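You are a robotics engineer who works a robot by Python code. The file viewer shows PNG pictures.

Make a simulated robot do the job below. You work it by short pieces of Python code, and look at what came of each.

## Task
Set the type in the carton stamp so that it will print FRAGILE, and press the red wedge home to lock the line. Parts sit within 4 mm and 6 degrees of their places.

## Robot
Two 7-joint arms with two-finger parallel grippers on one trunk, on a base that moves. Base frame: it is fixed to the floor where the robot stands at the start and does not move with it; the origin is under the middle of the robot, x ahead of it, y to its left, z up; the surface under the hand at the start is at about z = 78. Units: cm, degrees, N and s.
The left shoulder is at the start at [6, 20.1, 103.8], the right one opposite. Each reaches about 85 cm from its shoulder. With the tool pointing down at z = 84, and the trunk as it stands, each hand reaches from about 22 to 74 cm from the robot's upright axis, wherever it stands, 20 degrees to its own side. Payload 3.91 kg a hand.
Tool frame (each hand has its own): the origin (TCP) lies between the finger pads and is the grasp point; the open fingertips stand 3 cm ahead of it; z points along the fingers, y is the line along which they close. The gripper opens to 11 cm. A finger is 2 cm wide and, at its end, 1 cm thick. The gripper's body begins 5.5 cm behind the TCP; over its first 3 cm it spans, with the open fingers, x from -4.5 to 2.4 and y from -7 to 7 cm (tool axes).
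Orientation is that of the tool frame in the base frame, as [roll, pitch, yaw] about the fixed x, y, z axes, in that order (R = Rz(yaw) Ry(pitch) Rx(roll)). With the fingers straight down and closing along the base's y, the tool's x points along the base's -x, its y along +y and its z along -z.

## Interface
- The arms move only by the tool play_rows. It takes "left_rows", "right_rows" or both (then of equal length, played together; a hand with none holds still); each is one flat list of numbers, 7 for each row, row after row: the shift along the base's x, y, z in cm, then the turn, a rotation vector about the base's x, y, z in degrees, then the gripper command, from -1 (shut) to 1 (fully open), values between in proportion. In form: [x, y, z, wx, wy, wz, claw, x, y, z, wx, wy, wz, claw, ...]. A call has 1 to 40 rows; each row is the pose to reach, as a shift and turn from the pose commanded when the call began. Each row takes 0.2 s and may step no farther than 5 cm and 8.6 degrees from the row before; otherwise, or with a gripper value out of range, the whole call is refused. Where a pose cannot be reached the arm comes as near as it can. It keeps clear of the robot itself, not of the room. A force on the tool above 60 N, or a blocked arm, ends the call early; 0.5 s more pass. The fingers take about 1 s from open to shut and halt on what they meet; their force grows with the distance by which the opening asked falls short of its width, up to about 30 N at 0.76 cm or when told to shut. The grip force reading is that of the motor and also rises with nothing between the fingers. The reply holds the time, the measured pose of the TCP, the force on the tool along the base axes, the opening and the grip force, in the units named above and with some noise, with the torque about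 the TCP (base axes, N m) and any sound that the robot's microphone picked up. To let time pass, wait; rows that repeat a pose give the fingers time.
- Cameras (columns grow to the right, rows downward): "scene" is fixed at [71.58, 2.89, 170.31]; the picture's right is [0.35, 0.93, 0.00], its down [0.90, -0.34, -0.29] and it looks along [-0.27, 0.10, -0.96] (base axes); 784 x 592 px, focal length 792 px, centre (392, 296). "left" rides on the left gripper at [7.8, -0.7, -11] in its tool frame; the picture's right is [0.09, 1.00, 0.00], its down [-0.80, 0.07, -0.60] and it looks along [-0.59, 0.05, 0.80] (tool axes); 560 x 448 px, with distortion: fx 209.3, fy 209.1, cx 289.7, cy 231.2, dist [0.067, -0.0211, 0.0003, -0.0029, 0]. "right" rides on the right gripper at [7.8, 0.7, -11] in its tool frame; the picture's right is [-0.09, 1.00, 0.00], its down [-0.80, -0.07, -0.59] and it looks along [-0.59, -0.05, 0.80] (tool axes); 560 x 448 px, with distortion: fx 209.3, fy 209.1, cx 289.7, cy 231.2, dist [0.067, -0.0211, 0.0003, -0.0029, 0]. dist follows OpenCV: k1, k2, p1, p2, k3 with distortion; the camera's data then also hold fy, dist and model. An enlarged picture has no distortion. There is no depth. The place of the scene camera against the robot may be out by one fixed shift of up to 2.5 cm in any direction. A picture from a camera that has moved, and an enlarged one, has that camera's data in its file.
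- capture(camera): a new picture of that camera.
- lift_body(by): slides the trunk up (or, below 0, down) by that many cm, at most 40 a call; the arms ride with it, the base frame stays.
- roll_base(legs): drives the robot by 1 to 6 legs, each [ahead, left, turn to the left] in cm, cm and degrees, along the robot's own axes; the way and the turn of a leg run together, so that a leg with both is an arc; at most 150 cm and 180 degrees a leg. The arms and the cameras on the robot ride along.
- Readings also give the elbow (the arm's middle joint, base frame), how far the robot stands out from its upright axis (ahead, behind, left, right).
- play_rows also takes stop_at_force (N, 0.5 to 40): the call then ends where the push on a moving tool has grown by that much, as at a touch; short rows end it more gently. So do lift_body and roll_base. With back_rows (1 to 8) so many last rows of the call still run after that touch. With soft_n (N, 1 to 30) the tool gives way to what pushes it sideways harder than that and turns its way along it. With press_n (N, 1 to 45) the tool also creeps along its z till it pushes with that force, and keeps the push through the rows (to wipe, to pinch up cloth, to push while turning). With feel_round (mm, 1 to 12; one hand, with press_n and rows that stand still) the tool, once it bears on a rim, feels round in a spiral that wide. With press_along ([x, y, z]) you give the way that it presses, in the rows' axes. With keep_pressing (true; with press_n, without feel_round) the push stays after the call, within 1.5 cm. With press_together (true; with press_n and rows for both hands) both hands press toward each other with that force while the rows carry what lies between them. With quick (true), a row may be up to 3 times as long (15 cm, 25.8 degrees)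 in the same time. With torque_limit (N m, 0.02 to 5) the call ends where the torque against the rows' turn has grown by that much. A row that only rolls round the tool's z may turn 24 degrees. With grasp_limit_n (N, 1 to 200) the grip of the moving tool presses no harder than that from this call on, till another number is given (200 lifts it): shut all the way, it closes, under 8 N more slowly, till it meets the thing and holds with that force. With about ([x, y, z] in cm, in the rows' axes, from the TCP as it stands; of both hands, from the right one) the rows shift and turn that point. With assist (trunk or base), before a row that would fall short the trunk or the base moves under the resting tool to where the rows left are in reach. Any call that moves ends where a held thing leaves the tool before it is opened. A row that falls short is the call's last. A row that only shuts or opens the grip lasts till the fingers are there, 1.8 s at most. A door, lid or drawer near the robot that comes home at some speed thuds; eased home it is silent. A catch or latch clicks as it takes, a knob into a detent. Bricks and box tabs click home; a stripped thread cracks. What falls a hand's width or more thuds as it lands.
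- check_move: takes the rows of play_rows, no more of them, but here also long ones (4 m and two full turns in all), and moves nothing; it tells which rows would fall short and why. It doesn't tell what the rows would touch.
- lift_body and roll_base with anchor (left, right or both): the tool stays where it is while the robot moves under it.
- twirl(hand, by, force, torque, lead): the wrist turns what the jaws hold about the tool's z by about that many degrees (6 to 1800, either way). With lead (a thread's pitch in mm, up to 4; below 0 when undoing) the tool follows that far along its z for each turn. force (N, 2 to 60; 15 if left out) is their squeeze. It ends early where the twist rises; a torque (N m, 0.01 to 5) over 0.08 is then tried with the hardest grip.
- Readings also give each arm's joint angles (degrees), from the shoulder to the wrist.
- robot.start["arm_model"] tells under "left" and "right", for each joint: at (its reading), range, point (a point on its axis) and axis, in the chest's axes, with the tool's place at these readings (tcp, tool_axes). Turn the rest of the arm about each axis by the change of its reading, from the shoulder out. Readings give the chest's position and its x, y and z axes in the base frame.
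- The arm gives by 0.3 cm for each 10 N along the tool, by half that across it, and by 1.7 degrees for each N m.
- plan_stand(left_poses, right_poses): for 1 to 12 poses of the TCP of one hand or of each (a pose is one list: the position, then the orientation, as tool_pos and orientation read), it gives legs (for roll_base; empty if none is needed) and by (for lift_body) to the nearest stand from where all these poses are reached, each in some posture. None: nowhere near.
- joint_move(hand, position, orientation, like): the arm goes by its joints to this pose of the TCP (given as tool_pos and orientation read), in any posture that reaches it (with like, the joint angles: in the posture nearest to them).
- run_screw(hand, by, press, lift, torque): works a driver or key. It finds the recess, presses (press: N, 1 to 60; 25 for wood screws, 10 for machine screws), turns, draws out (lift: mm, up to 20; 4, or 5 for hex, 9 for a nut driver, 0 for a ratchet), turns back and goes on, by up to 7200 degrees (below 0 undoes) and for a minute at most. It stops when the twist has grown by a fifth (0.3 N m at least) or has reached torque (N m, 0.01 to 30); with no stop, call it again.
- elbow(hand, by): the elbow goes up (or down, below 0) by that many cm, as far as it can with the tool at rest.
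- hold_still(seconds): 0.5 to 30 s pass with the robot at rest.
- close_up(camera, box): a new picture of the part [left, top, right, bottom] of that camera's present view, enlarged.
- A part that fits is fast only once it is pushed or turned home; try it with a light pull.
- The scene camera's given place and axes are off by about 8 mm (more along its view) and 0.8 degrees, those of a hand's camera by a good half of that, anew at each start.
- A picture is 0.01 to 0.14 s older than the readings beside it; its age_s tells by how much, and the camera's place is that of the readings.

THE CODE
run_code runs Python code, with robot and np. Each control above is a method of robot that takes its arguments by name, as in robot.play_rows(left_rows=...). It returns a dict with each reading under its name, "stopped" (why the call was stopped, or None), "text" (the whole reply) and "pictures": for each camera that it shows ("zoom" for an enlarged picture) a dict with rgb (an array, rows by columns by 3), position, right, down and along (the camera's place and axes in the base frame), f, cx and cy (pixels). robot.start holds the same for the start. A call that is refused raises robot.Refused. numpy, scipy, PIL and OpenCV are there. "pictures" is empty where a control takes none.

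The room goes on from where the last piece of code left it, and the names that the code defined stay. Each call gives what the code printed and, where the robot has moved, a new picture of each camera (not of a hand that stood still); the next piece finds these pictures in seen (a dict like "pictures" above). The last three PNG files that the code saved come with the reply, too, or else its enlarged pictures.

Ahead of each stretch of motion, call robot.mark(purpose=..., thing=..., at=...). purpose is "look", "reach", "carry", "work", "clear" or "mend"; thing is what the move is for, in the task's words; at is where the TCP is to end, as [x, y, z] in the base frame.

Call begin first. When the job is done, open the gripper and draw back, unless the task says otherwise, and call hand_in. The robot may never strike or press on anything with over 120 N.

Request:
begin()

```text
The code runs in /workdir/runs/start0.
time: 0.0
left_tool_pos: [38.75, 22.11, 115.15]
left_orientation: [-180.0, -0.1, -180.0]
left_ft_force: [-0.5, 0.2, 0.6]
left_wrist_torque: [-0.01, -0.01, 0.0]
left_opening: 10.98
left_grasp_force: 0.1
left_joint angles: [-14.2, 4.8, 1.7, 90.9, -19.4, 90.0, 16.8]
left_elbow: [8.4, 31.15, 135.54]
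right_tool_pos: [37.32, -5.32, 112.82]
right_orientation: [180.0, -0.1, 180.0]
right_ft_force: [-0.1, 0.5, 0.4]
right_wrist_torque: [-0.01, 0.01, 0.04]
right_opening: 10.99
right_grasp_force: 0.0
right_joint angles: [-34.6, 16.8, 3.9, 91.2, -16.8, 85.1, 41.8]
right_elbow: [13.87, -25.94, 136.06]
trunk travel left (down, up): [-48.2, 10.8]
robot x, y, heading: [0.12, -0.25, -0.0]
stands out: [43.4, 28.7, 38.1, 33.3]
chest position: [0.14, 0.03, 103.65]
chest axes: [[1.0, 0.0, -0.0013], [0.0, 1.0, -0.0004], [0.0013, 0.0004, 1.0]]
at 0 s; pictures: scene, right, left
```

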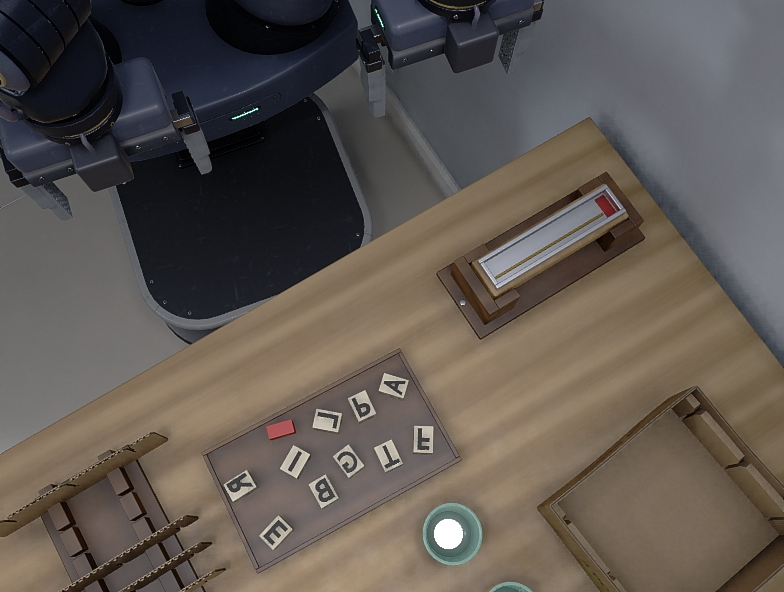

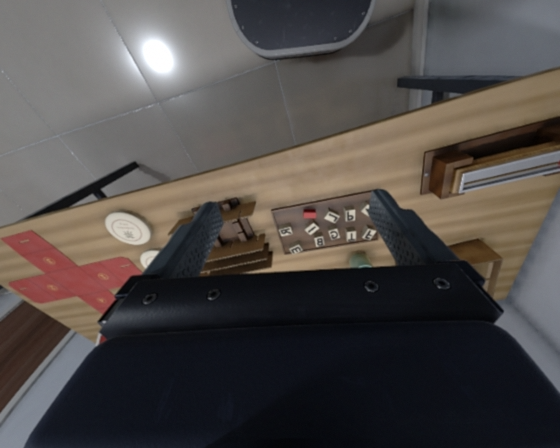

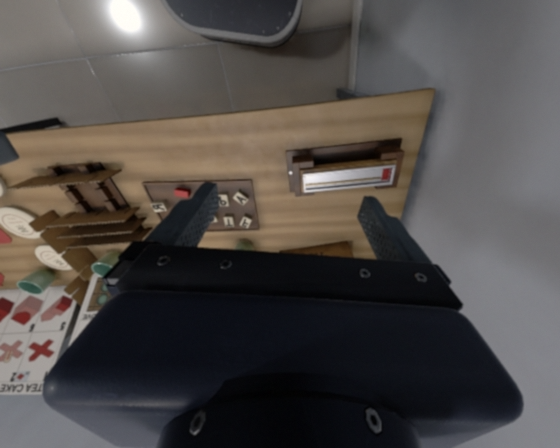

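```python
from PIL import Image
import cv2
print(robot.start.keys())
for k,v in robot.start['pictures'].items():
    print(k,{a:(b if a!='rgb' else b.shape) for a,b in v.items()})
a=robot.close_up(camera='scene',box=[420,150,660,350])
b=robot.close_up(camera='scene',box=[190,335,480,585])
for r in (a,b):
    print(r['text'])
    print({a_:(b_ if a_!='rgb' else b_.shape) for a_,b_ in r['pictures']['zoom'].items()})
print(robot.start['arm_model'])
```

```text
dict_keys(['stopped', 'text', 'time', 'left_tool_pos', 'left_orientation', 'left_ft_force', 'left_wrist_torque', 'left_opening', 'left_grasp_force', 'left_joint angles', 'left_elbow', 'right_tool_pos', 'right_orientation', 'right_ft_force', 'right_wrist_torque', 'right_opening', 'right_grasp_force', 'right_joint angles', 'right_elbow', 'trunk travel left (down, up)', 'robot x, y, heading', 'stands out', 'chest position', 'chest axes', 'pictures', 'arm_model'])
scene {'position': array([ 71.58,   2.89, 170.31]), 'right': array([0.355 , 0.9349, 0.    ]), 'down': array([ 0.8955, -0.34  , -0.287 ]), 'along': array([-0.2683,  0.1019, -0.9579]), 'f': 791.7, 'cx': 392.0, 'cy': 296.0, 'age_s': 0.106, 'rgb': (592, 784, 3)}
right {'position': array([ 29.47,  -4.52, 123.87]), 'right': array([ 8.96e-02,  9.96e-01, -9.00e-04]), 'down': array([ 0.8005, -0.0715,  0.595 ]), 'along': array([ 0.5926, -0.0541, -0.8036]), 'f': 209.3, 'cx': 289.7, 'cy': 231.2, 'fy': 209.1, 'dist': array([ 0.067 , -0.0211,  0.0003, -0.0029,  0.    ]), 'model': 'radial', 'age_s': 0.103, 'rgb': (448, 560, 3)}
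left {'position': array([ 30.82,  21.41, 126.09]), 'right': array([-8.630e-02,  9.962e-01,  4.000e-04]), 'down': array([0.8019, 0.0693, 0.5934]), 'along': array([ 0.5911,  0.0515, -0.8049]), 'f': 209.3, 'cx': 289.7, 'cy': 231.2, 'fy': 209.1, 'dist': array([ 0.067 , -0.0211,  0.0003, -0.0029,  0.    ]), 'model': 'radial', 'age_s': 0.113, 'rgb': (448, 560, 3)}
2.96 times; it has an f, cx and cy of its own
{'position': array([ 71.58,   2.89, 170.31]), 'right': array([0.355 , 0.9349, 0.    ]), 'down': array([ 0.8955, -0.34  , -0.287 ]), 'along': array([-0.2683,  0.1019, -0.9579]), 'f': 2343.4, 'cx': -46.1, 'cy': 432.2, 'age_s': 0.106, 'rgb': (592, 784, 3)}
2.37 times; it has an f, cx and cy of its own
{'position': array([ 71.58,   2.89, 170.31]), 'right': array([0.355 , 0.9349, 0.    ]), 'down': array([ 0.8955, -0.34  , -0.287 ]), 'along': array([-0.2683,  0.1019, -0.9579]), 'f': 1874.7, 'cx': 527.0, 'cy': -92.4, 'age_s': 0.106, 'rgb': (592, 784, 3)}
{'left': {'at': [-14.21, 4.76, 1.65, 90.91, -19.4, 90.01, 16.82], 'range': [[-129.0, 129.0], [-84.0, 118.0], [-147.0, 147.0], [2.0, 152.0], [-164.0, 164.0], [-115.0, 115.0], [-172.0, 172.0]], 'point': [[5.88, 14.59, -15.08], [5.86, 20.1, 0.04], [6.67, 23.37, 9.6], [8.54, 30.99, 31.92], [18.1, 28.11, 31.94], [38.4, 21.97, 31.98], [38.42, 21.97, 24.98]], 'axis': [[-0.0012, 0.3426, 0.9395], [0.2459, 0.9108, -0.3318], [-0.0792, -0.3222, -0.9434], [0.2736, 0.9029, -0.3314], [-0.9572, 0.2894, -0.0018], [0.2894, 0.9572, 0.0008], [-0.0017, -0.0004, 1.0]], 'slides': [False, False, False, False, False, False, False], 'tcp': [38.44, 21.97, 11.48], 'tool_axes': [[-1.0, 0.0, -0.0017], [0.0, 1.0, 0.0004], [0.0017, 0.0004, -1.0]]}, 'right': {'at': [-34.62, 16.77, 3.87, 91.22, -16.77, 85.08, 41.82], 'range': [[-129.0, 129.0], [-84.0, 118.0], [-147.0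, 147.0], [2.0, 152.0], [-164.0, 164.0], [-115.0, 115.0], [-172.0, 172.0]], 'point': [[5.88, -14.65, -15.09], [5.86, -20.18, 0.02], [8.26, -21.95, 9.72], [13.85, -26.08, 32.33], [21.26, -19.45, 31.49], [37.02, -5.36, 29.7], [37.03, -5.36, 22.7]], 'axis': [[0.0012, 0.3432, -0.9393], [-0.5684, 0.773, 0.2817], [0.2362, -0.1747, 0.9559], [-0.6204, 0.73, 0.2867], [0.7427, 0.6643, -0.0844], [-0.6667, 0.7453, -0.0008], [0.0015, 0.0004, -1.0]], 'slides': [False, False, False, False, False, False, False], 'tcp': [37.05, -5.35, 9.2], 'tool_axes': [[-1.0, 0.0001, -0.0015], [0.0001, 1.0, 0.0004], [0.0015, 0.0004, -1.0]]}}
at 0 s; pictures: 002_zoom.png, 003_zoom.png
```

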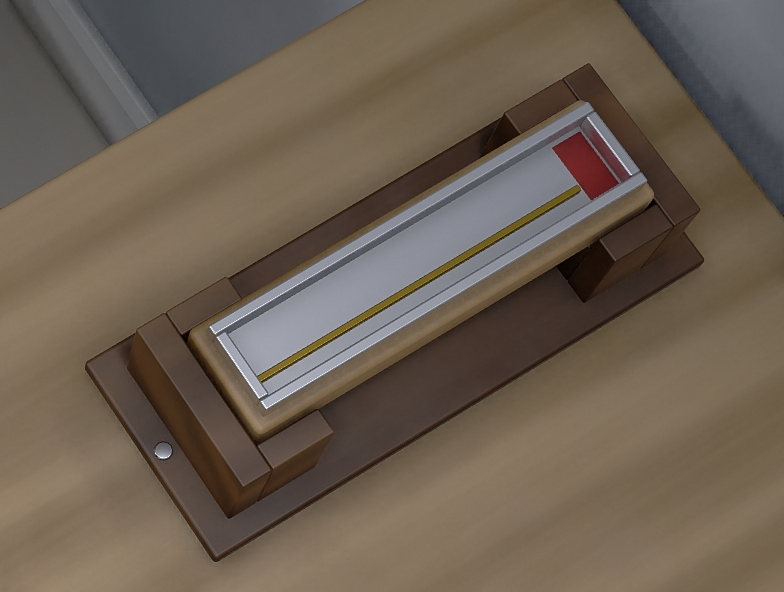

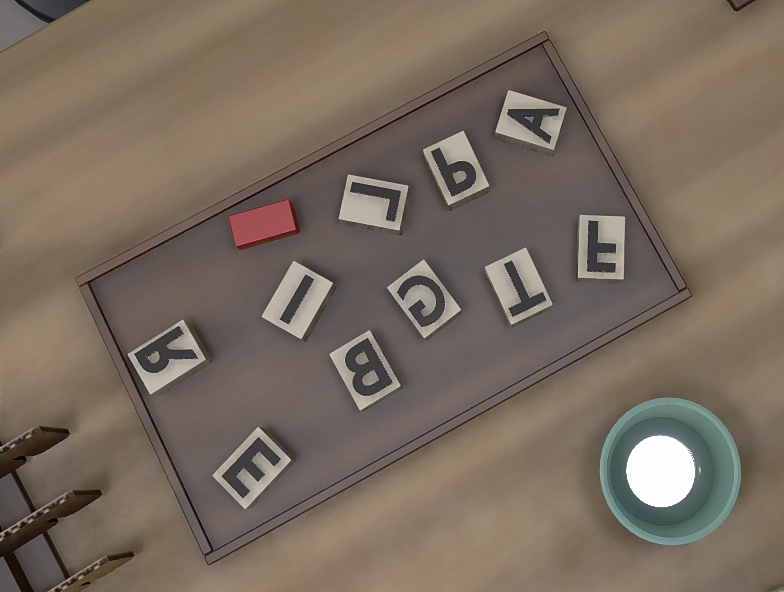

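```python
Z={}
def zoom(name,cam,box):
    r=robot.close_up(camera=cam,box=box)
    Z[name]=r['pictures']['zoom']
    return Z[name]
Z['stamp']=a['pictures']['zoom'];Z['tray']=b['pictures']['zoom']
zoom('t1','scene',[310,360,440,460])
zoom('t2','scene',[215,410,345,510])
zoom('t3','scene',[250,455,380,555])
```

```text
at 0 s; pictures: 004_zoom.png, 005_zoom.png, 006_zoom.png
```

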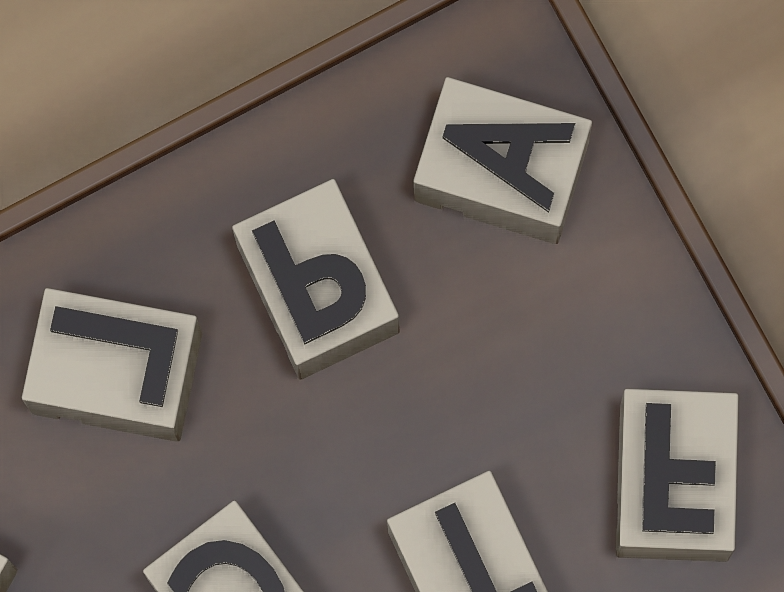

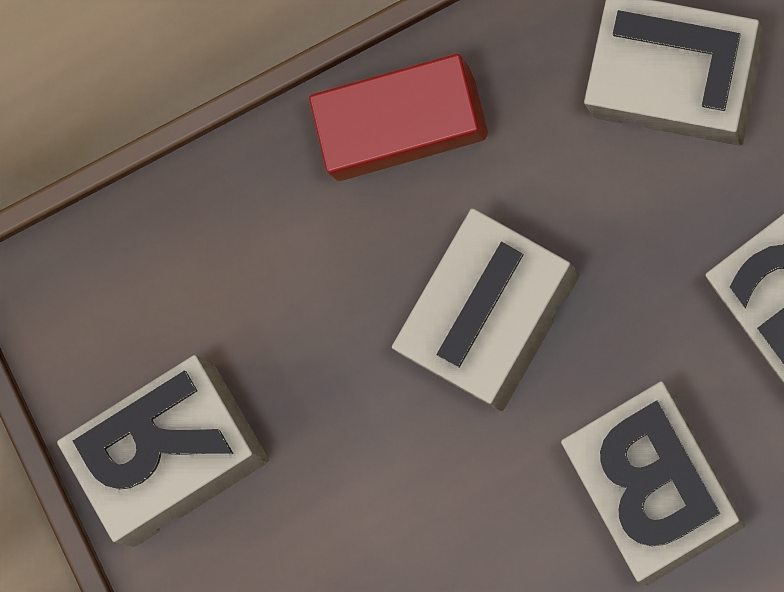

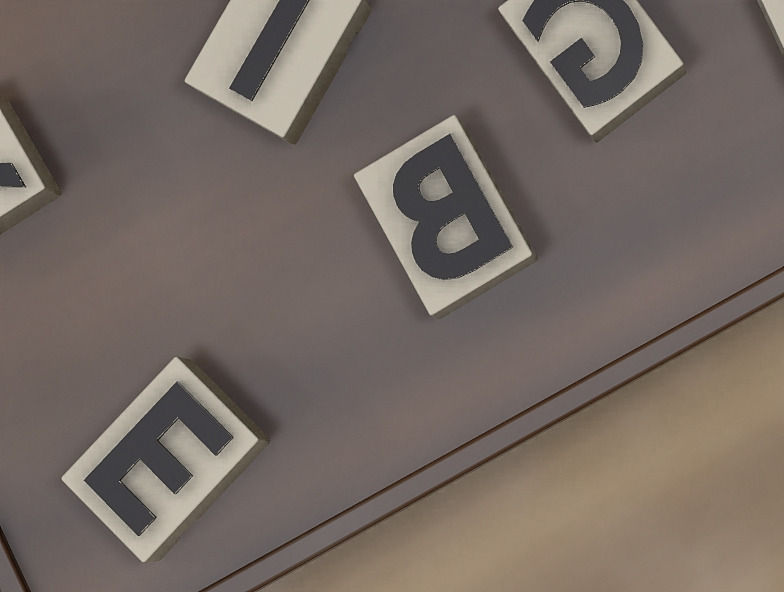

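```python
zoom('s1','scene',[440,225,570,325])
zoom('s2','scene',[535,165,665,265])
zoom('ls','left',[275,120,415,220])
```

```text
at 0 s; pictures: 007_zoom.png, 008_zoom.png, 009_zoom.png
```

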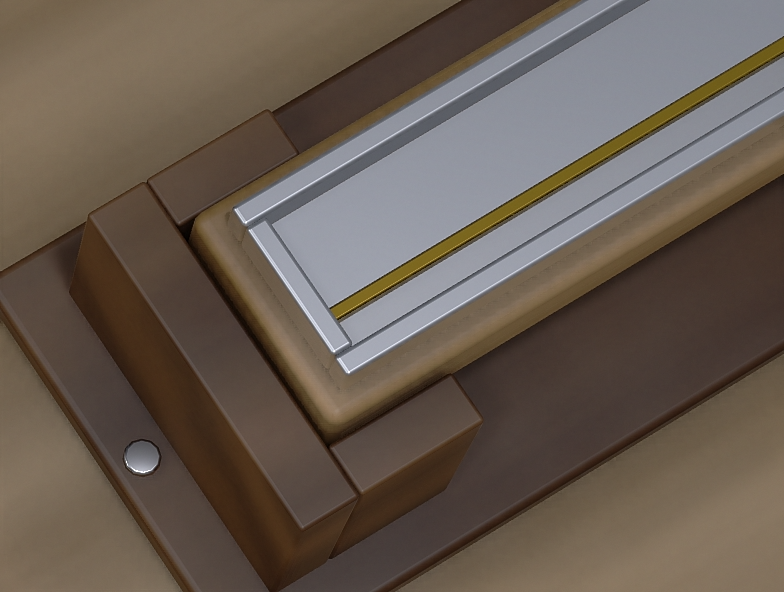

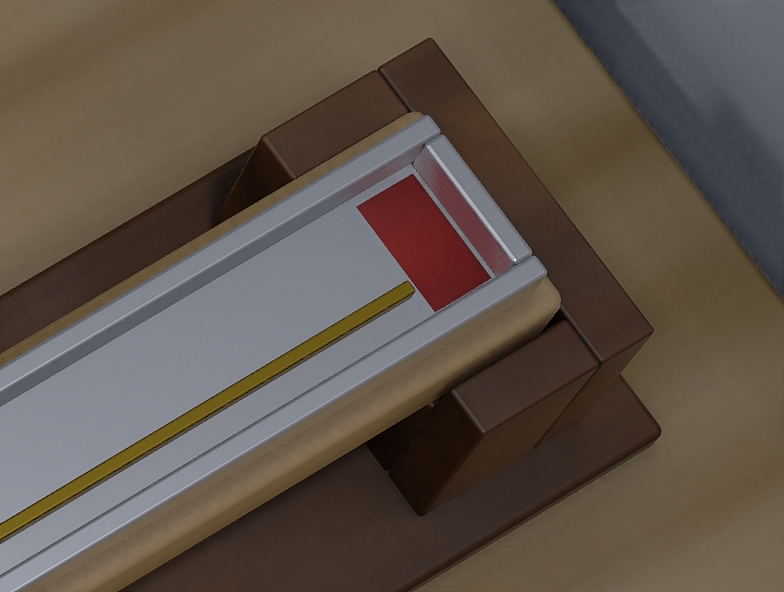

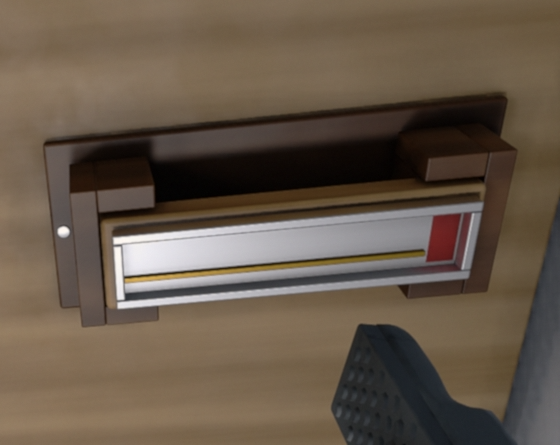

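```python
zoom('rt','right',[270,180,380,265])
zoom('lt','left',[145,165,265,245])
zoom('rs','right',[415,110,560,215])
```

```text
at 0 s; pictures: 010_zoom.png, 011_zoom.png, 012_zoom.png
```

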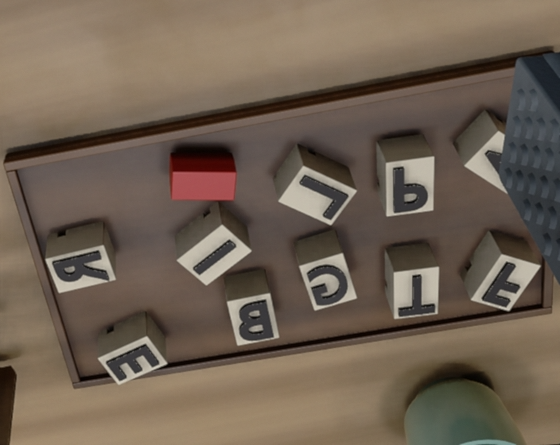

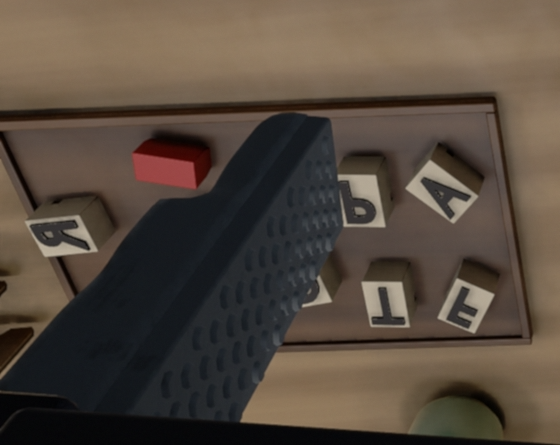

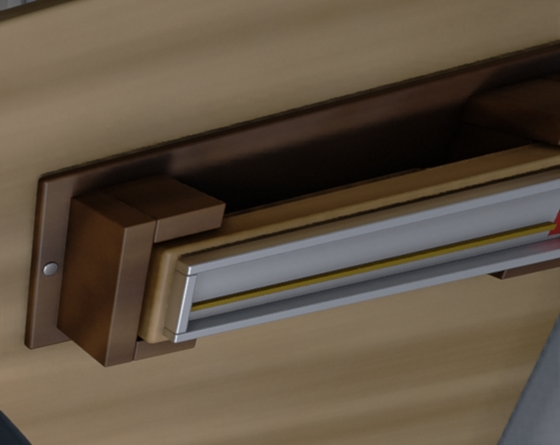

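```python
from scipy.spatial.transform import Rotation as Rot
from scipy.optimize import least_squares
np.set_printoptions(precision=3,suppress=True,linewidth=160)
def camR(p): return np.array([p['right'],p['down'],p['along']]).T
def ray(p,uv):
    u,v=uv
    if 'dist' in p and p.get('dist') is not None:
        K=np.array([[p['f'],0,p['cx']],[0,p.get('fy',p['f']),p['cy']],[0,0,1]])
        x,y=cv2.undistortPoints(np.array([[[u,v]]],float),K,np.array(p['dist']))[0,0]
    else:
        x,y=(u-p['cx'])/p['f'],(v-p['cy'])/p.get('fy',p['f'])
    d=camR(p)@np.array([x,y,1.]); return np.array(p['position'],float),d/np.linalg.norm(d)
def onz(p,uv,z):
    o,d=ray(p,uv); return o+d*(z-o[2])/d[2]
def tri(obs):
    A=np.zeros((3,3));b=np.zeros(3);rs=[]
    for p,uv in obs:
        o,d=ray(p,uv);M=np.eye(3)-np.outer(d,d);A+=M;b+=M@o;rs.append((o,M))
    X=np.linalg.solve(A,b)
    return X,np.array([np.linalg.norm(M@(X-o)) for o,M in rs])
for k in Z: print(k,{a_:(b_ if a_!='rgb' else b_.shape) for a_,b_ in Z[k].items() if a_ not in('right','down','along')})
print('L',tri([(Z['t1'],(197,316)),(Z['rt'],(356,190))]),tri([(Z['t1'],(177,430)),(Z['rt'],(333,225))]))
print('F',tri([(Z['t1'],(734,551)),(Z['rt'],(510,311)),(Z['lt'],(474,333))]))
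print('R',tri([(Z['t2'],(114,542)),(Z['rt'],(59,293)),(Z['lt'],(45,257))]))
print('tray corner',tri([(Z['tray'],(546,32)),(Z['lt'],(497,104))]),tri([(Z['tray'],(77,278)),(Z['rt'],(5,163))]))
print('ch',tri([(Z['s1'],(234,209)),(Z['ls'],(113,237)),(Z['rs'],(186,266))]))
print('ch',tri([(Z['s1'],(348,373)),(Z['ls'],(118,308)),(Z['rs'],(174,343))]))
print('ch',tri([(Z['s2'],(429,116)),(Z['ls'],(482,202))]))
print('ch',tri([(Z['s2'],(546,272)),(Z['ls'],(469,278))]))
print('screw',tri([(Z['s1'],(142,457)),(Z['ls'],(64,232)),(Z['rs'],(51,268))]))
print('red',tri([(Z['s2'],(357,207)),(Z['ls'],(432,216))]))
for n,k,c in [('A','t1',[(447,77),(592,120),(560,228),(414,184)]),('F','t1',[(624,389),(738,393),(734,551),(618,547)]),('L','t1',[(45,289),(197,316),(177,430),(23,401)]),
 ('W','t2',[(309,96),(461,54),(479,130),(327,172)]),('I','t2',[(473,208),(571,264),(494,405),(392,347)]),('R','t2',[(196,355),(251,455),(114,542),(57,441)]),('E','t3',[(176,357),(260,439),(145,562),(62,479)])]:
    P=np.array([onz(Z[k],x,81) for x in c]); print(n,P.mean(0),np.linalg.norm(P-np.roll(P,1,0),axis=1))
```

```text
stamp {'position': array([ 71.58,   2.89, 170.31]), 'f': 2343.4, 'cx': -46.1, 'cy': 432.2, 'age_s': 0.106, 'rgb': (592, 784, 3)}
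tray {'position': array([ 71.58,   2.89, 170.31]), 'f': 1874.7, 'cx': 527.0, 'cy': -92.4, 'age_s': 0.106, 'rgb': (592, 784, 3)}
t1 {'position': array([ 71.58,   2.89, 170.31]), 'f': 4686.8, 'cx': 492.6, 'cy': -378.9, 'age_s': 0.106, 'rgb': (592, 784, 3)}
t2 {'position': array([ 71.58,   2.89, 170.31]), 'f': 4686.8, 'cx': 1055.0, 'cy': -674.9, 'age_s': 0.106, 'rgb': (592, 784, 3)}
t3 {'position': array([ 71.58,   2.89, 170.31]), 'f': 4686.8, 'cx': 847.8, 'cy': -941.3, 'age_s': 0.106, 'rgb': (592, 784, 3)}
s1 {'position': array([ 71.58,   2.89, 170.31]), 'f': 4686.8, 'cx': -277.0, 'cy': 420.3, 'age_s': 0.106, 'rgb': (592, 784, 3)}
s2 {'position': array([ 71.58,   2.89, 170.31]), 'f': 4686.8, 'cx': -839.4, 'cy': 775.5, 'age_s': 0.106, 'rgb': (592, 784, 3)}
ls {'position': array([ 30.82,  21.41, 126.09]), 'f': 849.0, 'cx': 59.5, 'cy': 467.1, 'age_s': 0.113, 'rgb': (445, 560, 3)}
rt {'position': array([ 29.47,  -4.52, 123.87]), 'f': 1072.1, 'cx': 100.8, 'cy': 267.0, 'age_s': 0.103, 'rgb': (445, 560, 3)}
lt {'position': array([ 30.82,  21.41, 126.09]), 'f': 1012.8, 'cx': 678.3, 'cy': 348.3, 'age_s': 0.113, 'rgb': (445, 560, 3)}
rs {'position': array([ 29.47,  -4.52, 123.87]), 'f': 849.0, 'cx': -494.5, 'cy': 493.0, 'age_s': 0.103, 'rgb': (445, 560, 3)}
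L (array([57.284,  3.497, 82.05 ]), array([1.317, 1.317])) (array([59.172,  2.477, 82.028]), array([1.361, 1.361]))
F (array([65.002, 12.059, 80.734]), array([1.881, 1.287, 1.16 ]))
R (array([ 62.478, -10.731,  79.873]), array([1.625, 1.222, 0.975]))
tray corner (array([52.201, 12.646, 75.99 ]), array([1.261, 1.261])) (array([ 55.767, -12.809,  79.497]), array([1.259, 1.259]))
ch (array([46.83 , 24.39 , 85.775]), array([1.902, 1.182, 1.01 ]))
ch (array([50.649, 25.127, 85.894]), array([1.916, 1.217, 1.08 ]))
ch (array([43.328, 41.995, 84.506]), array([1.331, 1.331]))
ch (array([47.213, 42.753, 84.554]), array([1.379, 1.379]))
screw (array([49.295, 22.22 , 79.27 ]), array([2.005, 1.191, 1.122]))
red (array([44.43 , 40.156, 83.719]), array([1.348, 1.348]))
A [56.606  8.796 81.   ] [2.177 2.921 2.184 2.926]
F [63.435  9.738 81.   ] [2.956 2.162 2.954 2.179]
L [57.664  0.411 81.   ] [2.155 2.955 2.182 2.979]
W [56.682 -4.84  81.   ] [1.483 2.961 1.487 2.948]
I [60.674 -4.429 81.   ] [2.932 2.144 2.918 2.21 ]
R [ 60.971 -10.956  81.   ] [2.948 2.132 2.908 2.157]
E [67.062 -8.809 81.   ] [2.926 2.152 2.937 2.136]
at 0 s; pictures: none, as the robot has not moved
```

```python
zoom('rI','right',[296,203,336,240])
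zoom('sG','scene',[275,430,375,490])
zoom('lW','left',[165,180,205,210])
```

```text
at 0 s; pictures: 013_zoom.png, 014_zoom.png, 015_zoom.png
```

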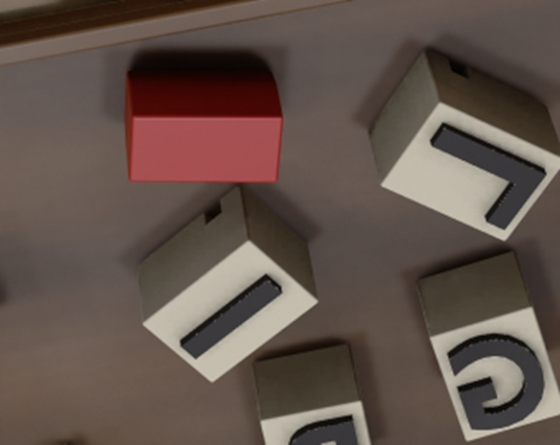

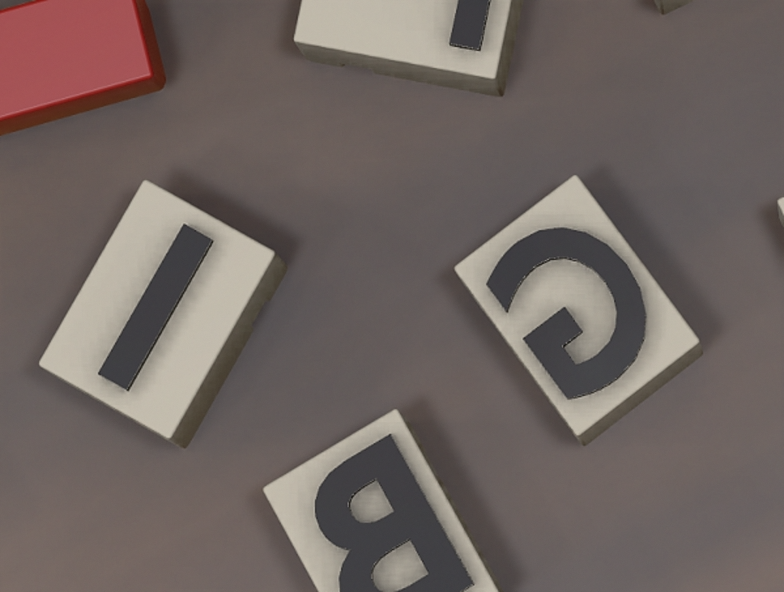

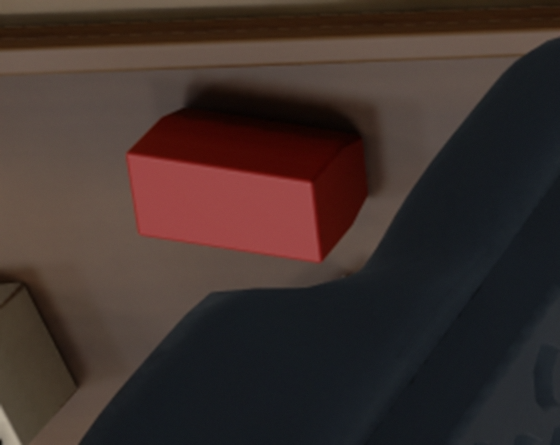

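```python
S0=robot.start['pictures']
print('table edge',[onz(S0['left'],p,78) for p in [(433,88),(250,111),(70,126)]],[onz(S0['right'],p,78) for p in [(550,77),(280,151),(20,222)]])
print('wall base',[onz(S0['left'],p,0) for p in [(352,10),(349,80)]],[onz(S0['right'],p,0) for p in [(414,10),(411,70)]])
print('base front',[onz(S0['left'],p,25) for p in [(270,46),(200,36)]],[onz(S0['right'],p,25) for p in [(270,58),(340,49)]])
print('tri base',tri([(S0['left'],(235,42)),(S0['right'],(305,55))]))
print('legs',[onz(S0['right'],p,2) for p in [(136,163),(398,82)]])
def ori(psi): return [180,0,((psi+180+180)%360)-180]
picks={'F':(64,7.3,69),'R':(61,-13.4,11),'A':(56.6,6.3,-38),'G':(63,-0.5,-74),'I':(60.7,-7,-141),'L':(57.7,-2,-31),'E':(67,-11.3,26),'W':(56.7,-7.3,6)}
poses=[[x,y,83]+ori(p) for x,y,p in picks.values()]+[[48,24.5,89]+ori(101),[45,39.5,89]+ori(101),[67,-11.3,92]+ori(26)]
r=robot.plan_stand(left_poses=poses);print(r['text'])
print(robot.start['text'])
```

```text
table edge [array([31.013, 48.151, 78.   ]), array([37.396, 14.17 , 78.   ]), array([ 43.819, -21.4  ,  78.   ])] [array([34.471, 39.986, 78.   ]), array([42.136, -7.738, 78.   ]), array([ 54.442, -74.257,  78.   ])]
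wall base [array([ 8.838, 45.453,  0.   ]), array([31.206, 50.164,  0.   ])] [array([14.956, 47.165,  0.   ]), array([34.279, 50.88 ,  0.   ])]
base front [array([24.212, 14.014, 25.   ]), array([ 24.064, -10.07 ,  25.   ])] [array([ 25.113, -11.135,  25.   ]), array([24.973, 13.599, 25.   ])]
tri base (array([24.81 ,  1.473, 23.623]), array([0.528, 0.528]))
legs [array([ 63.586, -95.046,   2.   ]), array([38.017, 45.201,  2.   ])]
legs: [[15.0, -7.5, 0.0]]
by: 0.0
time: 0.0
left_tool_pos: [38.75, 22.11, 115.15]
left_orientation: [-180.0, -0.1, -180.0]
left_ft_force: [-0.5, 0.2, 0.6]
left_wrist_torque: [-0.01, -0.01, 0.0]
left_opening: 10.98
left_grasp_force: 0.1
left_joint angles: [-14.2, 4.8, 1.7, 90.9, -19.4, 90.0, 16.8]
left_elbow: [8.4, 31.15, 135.54]
right_tool_pos: [37.32, -5.32, 112.82]
right_orientation: [180.0, -0.1, 180.0]
right_ft_force: [-0.1, 0.5, 0.4]
right_wrist_torque: [-0.01, 0.01, 0.04]
right_opening: 10.99
right_grasp_force: 0.0
right_joint angles: [-34.6, 16.8, 3.9, 91.2, -16.8, 85.1, 41.8]
right_elbow: [13.87, -25.94, 136.06]
trunk travel left (down, up): [-48.2, 10.8]
robot x, y, heading: [0.12, -0.25, -0.0]
stands out: [43.4, 28.7, 38.1, 33.3]
chest position: [0.14, 0.03, 103.65]
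chest axes: [[1.0, 0.0, -0.0013], [0.0, 1.0, -0.0004], [0.0013, 0.0004, 1.0]]
at 0 s; pictures: scene
```

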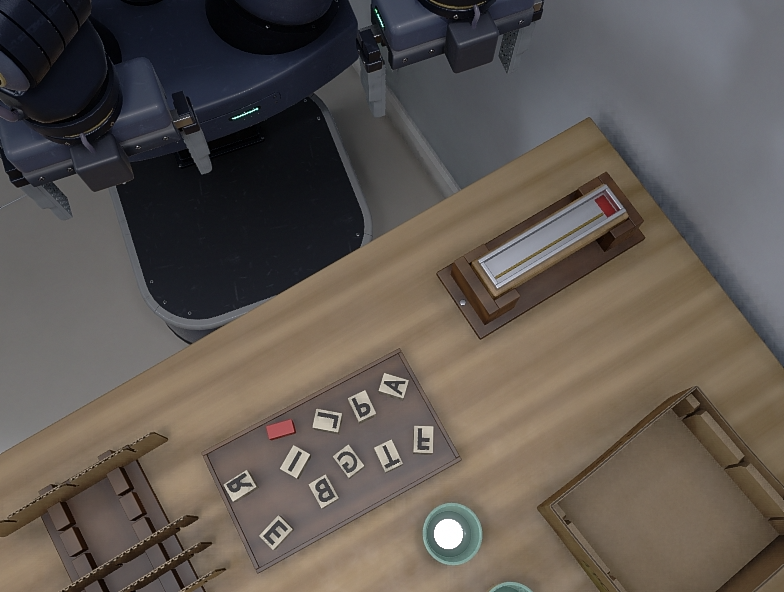

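```python
def proj(p,X):
    X=np.atleast_2d(X); c=(X-np.array(p['position']))@camR(p)
    x=c[:,0]/c[:,2];y=c[:,1]/c[:,2]
    if p.get('dist') is not None:
        k1,k2,p1,p2,k3=p['dist'];r2=x*x+y*y;s=1+k1*r2+k2*r2*r2
        x,y=x*s+2*p1*x*y+p2*(r2+2*x*x),y*s+p1*(r2+2*y*y)+2*p2*x*y
    return np.c_[p['f']*x+p['cx'],p.get('fy',p['f'])*y+p['cy']]
def zc(name,cam,u,v,w=94):
    W,H=(784,592) if cam=='scene' else (560,448)
    h=w*H/W
    l=min(max(u-w/2,0),W-w);t=min(max(v-h/2,0),H-h)
    return zoom(name,cam,[int(round(l)),int(round(t)),int(round(l+w)),int(round(t+h))])
zc('r0a','right',310,225);zc('r0b','right',345,222);zc('r0c','right',465,175);zc('r0d','right',513,165)
zc('l0c','left',180,205);zc('l0d','left',230,205)
zc('l0f1','left',190,215);zc('l0f2','left',385,228)
zc('l0a','left',325,172);zc('l0b','left',370,170)
```

```text
at 0 s; pictures: 025_zoom.png, 026_zoom.png, 027_zoom.png
```

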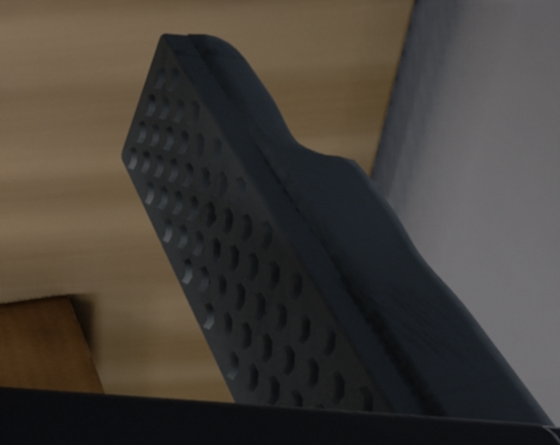

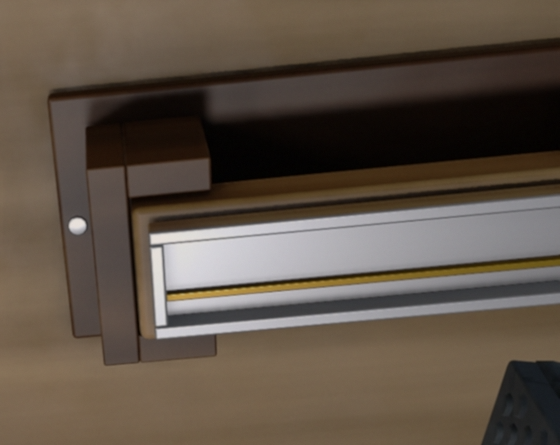

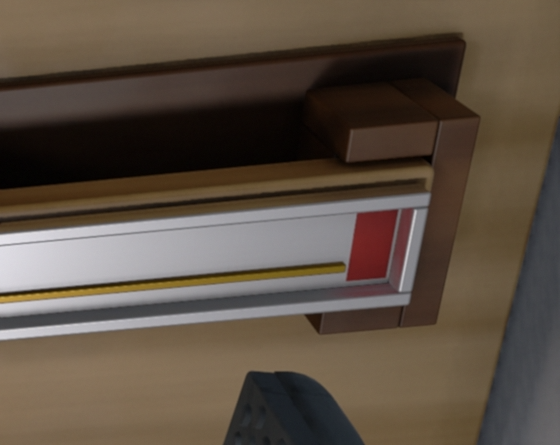

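```python
def toolRT(r,h='left'):
    return Rot.from_euler('xyz',r[h+'_orientation'],degrees=True).as_matrix(),np.array(r[h+'_tool_pos'],float)
R0,T0=toolRT(robot.start)
for uv in [(163,35),(122,157)]:
    o,d=ray(Z['l0f2'],uv);o=R0.T@(o-T0);d=R0.T@d
    print(o,o+d*(5.49-o[1])/d[1])
print(R0.T@camR(S0['left']))
robot.mark(purpose='reach',thing='type F',at=[46.8,1.1,115.2])
r1=robot.roll_base(legs=[[8,-21,0]])
print(r1['text'])
```

```text
[  7.949  -0.7   -10.926] [1.194 5.49  3.34 ]
[  7.949  -0.7   -10.926] [-0.685  5.49   3.368]
[[ 0.086 -0.801 -0.593]
 [ 0.996  0.069  0.052]
 [-0.    -0.595  0.804]]
time: 2.0
left_tool_pos: [46.92, 1.41, 115.07]
left_orientation: [-180.0, -0.1, -179.9]
left_ft_force: [0.5, -0.1, -0.2]
left_wrist_torque: [0.0, 0.01, 0.02]
left_opening: 10.98
left_grasp_force: 0.1
left_joint angles: [-14.2, 4.8, 1.7, 90.8, -19.4, 90.1, 16.8]
left_elbow: [16.51, 10.22, 135.82]
right_tool_pos: [45.49, -25.85, 112.87]
right_orientation: [-179.9, -0.1, -179.8]
right_ft_force: [0.0, -0.1, -0.4]
right_wrist_torque: [-0.01, -0.03, 0.03]
right_opening: 10.99
right_grasp_force: 0.0
right_joint angles: [-34.6, 16.8, 3.9, 91.2, -16.7, 85.2, 41.8]
right_elbow: [22.25, -46.89, 136.12]
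trunk travel left (down, up): [-48.2, 10.8]
robot x, y, heading: [8.32, -20.66, 0.3]
stands out: [43.4, 28.7, 38.1, 33.3]
chest position: [8.29, -20.67, 103.7]
chest axes: [[1.0, 0.0032, -0.0014], [-0.0032, 1.0, -0.0002], [0.0014, 0.0002, 1.0]]
at 2 s; pictures: scene, right, left
```

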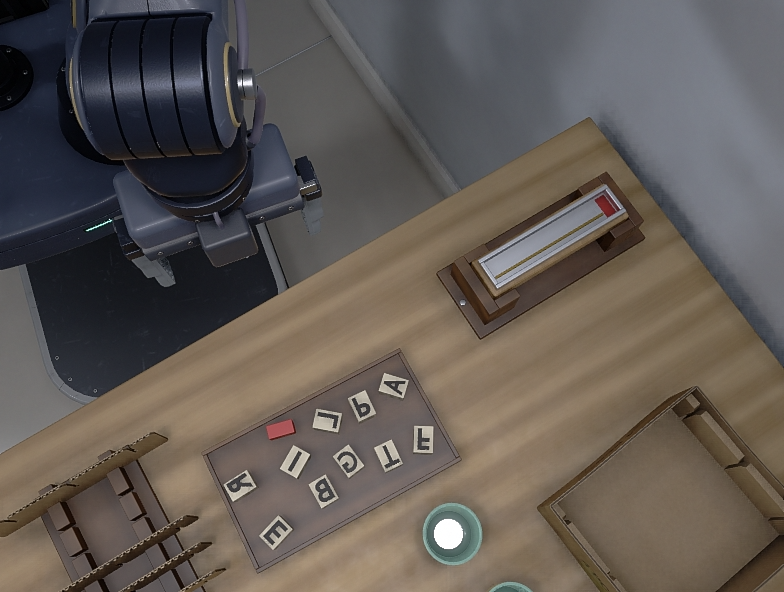

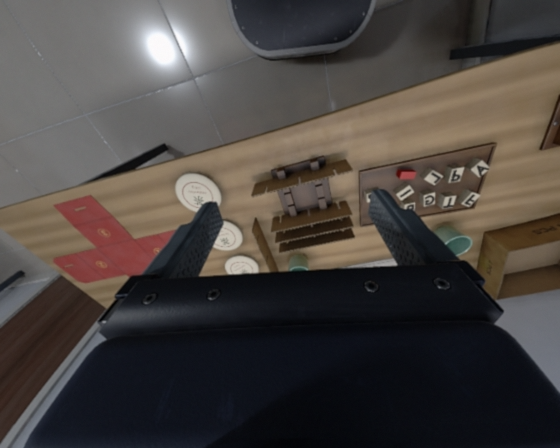

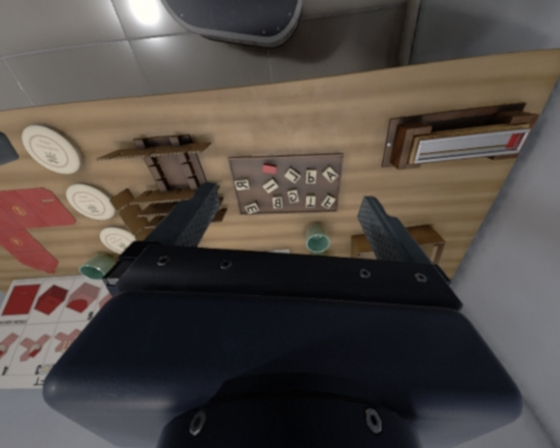

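```python
S1=dict(seen)
zc('r1a','right',410,190);zc('r1b','right',458,185)
zc('l1c','left',425,145);zc('l1d','left',495,135)
zc('l1a','left',268,188);zc('l1b','left',305,188)
for k in ['l1a','l1b','l1c']: print({a_:b_ for a_,b_ in Z[k].items() if a_!='rgb'})
print({a_:b_ for a_,b_ in S1['left'].items() if a_!='rgb'})
R1,T1=toolRT(r1);print(R1.T@(S1['left']['position']-T1),R1.T@camR(S1['left']))
c=robot.capture(camera='left');print(c['text'],c.keys())
```

```text
{'position': array([ 39.15,   0.65, 126.18]), 'right': array([-0.09 ,  0.996,  0.   ]), 'down': array([0.802, 0.072, 0.593]), 'along': array([ 0.591,  0.054, -0.805]), 'f': 1237.4, 'cx': 406.3, 'cy': 475.9, 'age_s': 0.098}
{'position': array([ 39.15,   0.65, 126.18]), 'right': array([-0.09 ,  0.996,  0.   ]), 'down': array([0.802, 0.072, 0.593]), 'along': array([ 0.591,  0.054, -0.805]), 'f': 1237.4, 'cx': 189.6, 'cy': 475.9, 'age_s': 0.098}
{'position': array([ 39.15,   0.65, 126.18]), 'right': array([-0.09 ,  0.996,  0.   ]), 'down': array([0.802, 0.072, 0.593]), 'along': array([ 0.591,  0.054, -0.805]), 'f': 1251.0, 'cx': -506.5, 'cy': 724.5, 'age_s': 0.098}
{'position': array([ 39.15,   0.65, 126.18]), 'right': array([-0.09 ,  0.996,  0.   ]), 'down': array([0.802, 0.072, 0.593]), 'along': array([ 0.591,  0.054, -0.805]), 'f': 209.3, 'cx': 289.7, 'cy': 231.2, 'fy': 209.1, 'dist': array([ 0.067, -0.021,  0.   , -0.003,  0.   ]), 'model': 'radial', 'age_s': 0.098}
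[  7.791  -0.746 -11.096] [[ 0.088 -0.801 -0.592]
 [ 0.996  0.071  0.053]
 [-0.    -0.594  0.804]]
taken dict_keys(['stopped', 'text', 'taken', 'pictures'])
at 2 s; pictures: 033_zoom.png, 034_zoom.png, 035_zoom.png
```

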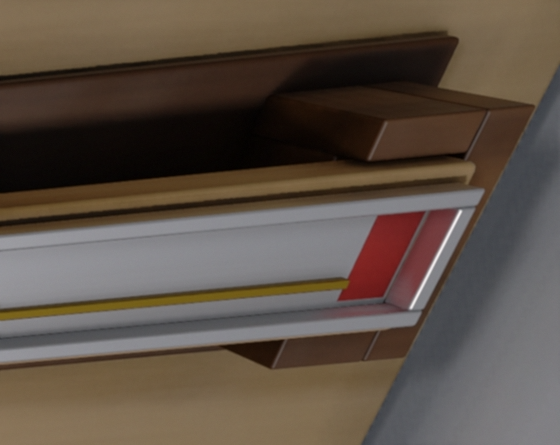

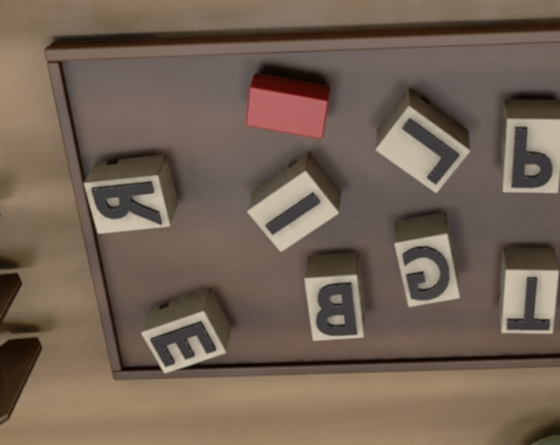

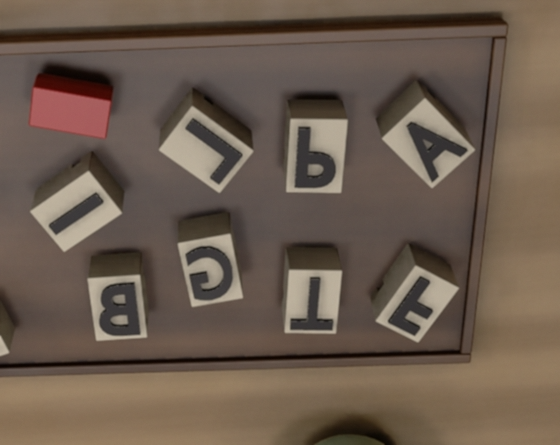

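```python
from scipy.ndimage import map_coordinates, gaussian_filter
CAM={}
def cam_of(k): return CAM.get(k) or ('scene' if np.allclose(Z[k]['position'],[71.58,2.89,170.31]) else ('left' if k[0]=='l' else 'right'))
def pose_id(k): return (cam_of(k),)+tuple(np.round(Z[k]['position'],2))
def orthoR(p):
    U,_,Vt=np.linalg.svd(camR(p));return U@Vt
P={'zt':81.0,'tw':2.18,'tl':2.95,'wz':80.5,'ww':1.5,'wl':2.95,'sx':48.3,'sy':24.2,'sa':11.,'sz':85.5,'so':3.9,'sl':17.8}
for n,(x,y,p) in picks.items(): P[n+'x']=x;P[n+'y']=y;P[n+'a']=p-90.
for c_ in ('scene','left','right'):
    for i in range(6): P[c_+str(i)]=0.
def corr(k,P,noise=True):
    p=Z[k] if isinstance(k,str) else k[1]; c_=cam_of(k) if isinstance(k,str) else k[0]
    R=orthoR(p);T=np.array(p['position'],float)
    pid=(c_,)+tuple(np.round(p['position'],2))
    T=T+R@np.array([P[c_+str(i)] for i in range(3)])
    R=R@Rot.from_rotvec([P[c_+str(i)] for i in range(3,6)],degrees=True).as_matrix()
    if noise and (pid,0) in P:
        T=T+np.array([P[(pid,i)] for i in range(3)]);R=Rot.from_rotvec([P[(pid,i)] for i in range(3,6)],degrees=True).as_matrix()@R
    q=dict(p);q.update(position=T,right=R[:,0],down=R[:,1],along=R[:,2]);return q
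def uvec(a): a=np.radians(a);return np.array([np.cos(a),np.sin(a),0]),np.array([-np.sin(a),np.cos(a),0])
def quad(n,P):
    u,v=uvec(P[n+'a']);w,l,z=(P['ww'],P['wl'],P['wz']) if n[0]=='W' else (P['tw'],P['tl'],P['zt'])
    if n+'z' in P: z=P[n+'z']
    c=np.array([P[n+'x'],P[n+'y'],z])
    return np.array([c+u*l/2+v*w/2,c-u*l/2+v*w/2,c-u*l/2-v*w/2,c+u*l/2-v*w/2])
def spt(P,a,b,dz=0):
    u,v=uvec(P['sa']);return np.array([P['sx'],P['sy'],P['sz']+dz])+a*u+b*v
def rim(P): return np.array([spt(P,P['so']/2,P['sl']),spt(P,-P['so']/2,P['sl']),spt(P,-P['so']/2,0),spt(P,P['so']/2,0)])
man={'t1':{'A':[(447,77),(592,120),(560,228),(414,184)],'F':[(624,389),(738,393),(734,551),(618,547)],'L':[(45,289),(197,316),(177,430),(23,401)]},
't2':{'W':[(309,96),(461,54),(479,130),(327,172)],'I':[(473,208),(571,264),(494,405),(392,347)],'R':[(196,355),(251,455),(114,542),(57,441)]},
't3':{'E':[(176,357),(260,439),(145,562),(62,479)]},'sG':{'G':[(577,175),(700,342),(579,437),(454,269)]},
'l1a':{'R':[(84,183),(158,175),(168,227),(97,234)],'I':[(247,208),(307,173),(339,212),(281,251)],'E':[(141,333),(203,311),(227,352),(164,373)],'L':[(376,149),(410,106),(470,151),(436,193)],'W':[(250,87),(328,100),(322,138),(247,125)],'G':[(394,243),(448,233),(460,298),(408,307)]},
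'l1b':{'A':[(381,137),(426,98),(475,150),(432,188)],'F':[(414,265),(459,288),(418,342),(375,320)]},
'rI':{'I':[(143,323),(249,239),(317,300),(213,381)],'L':[(381,185),(440,102),(561,158),(506,240)],'W':[(125,116),(282,117),(276,181),(130,180)]},
'rt':{'R':[(45,256),(104,245),(117,282),(59,293)],'F':[(505,255),(541,267),(510,311),(472,298)]},
'lt':{'A':[(406,187),(436,163),(479,196),(451,224)],'F':[(460,283),(496,294),(474,333),(438,320)]}}
pobs=[]
for k,d in man.items():
    for n,c_ in d.items():
        c_=np.array(c_,float);pr=proj(Z[k],quad(n,P));pr=pr-pr.mean(0)+c_.mean(0)
        for i in range(4): pobs.append((k,(lambda P,n=n,i=i:quad(n,P)[i]),c_[np.argmin(np.linalg.norm(c_-pr[i],axis=1))]))
for k,i,uv in [('s1',2,(234,209)),('l0a',2,(150,234)),('s1',3,(348,373)),('l0a',3,(157,339)),('s2',1,(429,116)),('l0b',1,(430,193)),('l1d',1,(485,190)),('s2',0,(546,272)),('l0b',0,(410,305)),('l1d',0,(415,325)),('rs',2,(186,266)),('rs',3,(174,343))]:
    pobs.append((k,(lambda P,i=i:rim(P)[i]),np.array(uv,float)))
def solve(P,pobs,eobs=(),free=None,sn=(0.06,0.08),extra=None,verbose=True):
    P=dict(P);ks=sorted({o[0] for o in pobs}|{o[0] for o in eobs})
    for k in ks:
        if cam_of(k)!='scene':
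            for i in range(6): P.setdefault((pose_id(k),i),0.)
    keys=list(P) if free is None else [q for q in P if free(q)]
    x0=np.array([P[q] for q in keys],float)
    sig=np.zeros(len(keys));mu=x0.copy()
    for j,q in enumerate(keys):
        if isinstance(q,tuple): sig[j]=sn[0] if q[1]<3 else sn[1];mu[j]=0
        elif q[:-1]=='scene': sig[j]=1.8 if int(q[-1])<3 else 0.7;mu[j]=0
        elif q[:-1] in('left','right'): sig[j]=0.35;mu[j]=0
        else: sig[j]=50
    def f(x):
        Q=dict(P);Q.update(zip(keys,x));C={k:corr(k,Q) for k in ks};res=[]
        for k,fn,uv in pobs: res.append((proj(C[k],fn(Q))[0]-uv)/1.5)
        for k,fn,pts,s in eobs:
            a_,b_=proj(C[k],np.array(fn(Q)));t=(b_-a_)/np.linalg.norm(b_-a_);res.append((pts-a_)@np.array([-t[1],t[0]])/s)
        if extra: res.append(extra(Q))
        res.append((x-mu)/sig);return np.concatenate(res)
    s=least_squares(f,x0,loss='soft_l1',max_nfev=30,x_scale='jac')
    P.update(zip(keys,s.x));cov=np.linalg.pinv(s.jac.T@s.jac);sd=dict(zip(keys,np.sqrt(np.diag(cov))))
    if verbose:
        print('rms',np.sqrt(np.mean(s.fun[:-len(keys)]**2)),'max',np.abs(s.fun).max())
        print('; '.join(f'{q}={P[q]:.2f}±{sd[q]:.2f}' for q in keys if not isinstance(q,tuple)))
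    return P,s
P,s=solve(P,pobs)
```

```text
rms 0.7635226499113674 max 6.40741066562401
zt=79.86±0.58; tw=2.21±0.02; tl=3.01±0.03; wz=79.86±0.58; ww=1.52±0.03; wl=3.02±0.04; sx=48.94±0.41; sy=23.57±1.56; sa=10.82±0.29; sz=84.61±0.53; so=4.01±0.04; sl=18.39±0.16; Fx=63.49±0.45; Fy=10.06±1.56; Fa=-23.23±0.52; Rx=60.97±0.44; Ry=-11.18±1.57; Ra=-78.73±0.52; Ax=56.47±0.42; Ay=9.10±1.56; Aa=-127.93±0.55; Gx=62.76±0.44; Gy=1.20±1.56; Ga=-163.26±0.44; Ix=60.65±0.44; Iy=-4.49±1.56; Ia=-229.53±0.47; Lx=57.56±0.42; Ly=0.49±1.56; La=-120.97±0.48; Ex=67.21±0.47; Ey=-8.98±1.57; Ea=-63.55±0.50; Wx=56.56±0.42; Wy=-4.90±1.57; Wa=-95.00±0.47; scene0=-0.30±1.46; scene1=-0.00±0.94; scene2=-1.29±0.60; scene3=0.10±0.42; scene4=0.32±0.39; scene5=-0.07±0.27; left0=-2.24±1.54; left1=0.07±0.30; left2=-0.36±0.45; left3=-0.08±0.25; left4=-0.09±0.21; left5=-0.27±0.28; right0=-2.03±1.59; right1=-0.09±0.31; right2=0.42±0.46; right3=0.52±0.36; right4=-0.78±0.42; right5=-0.48±0.27
at 2 s; pictures: none, as the robot has not moved
```

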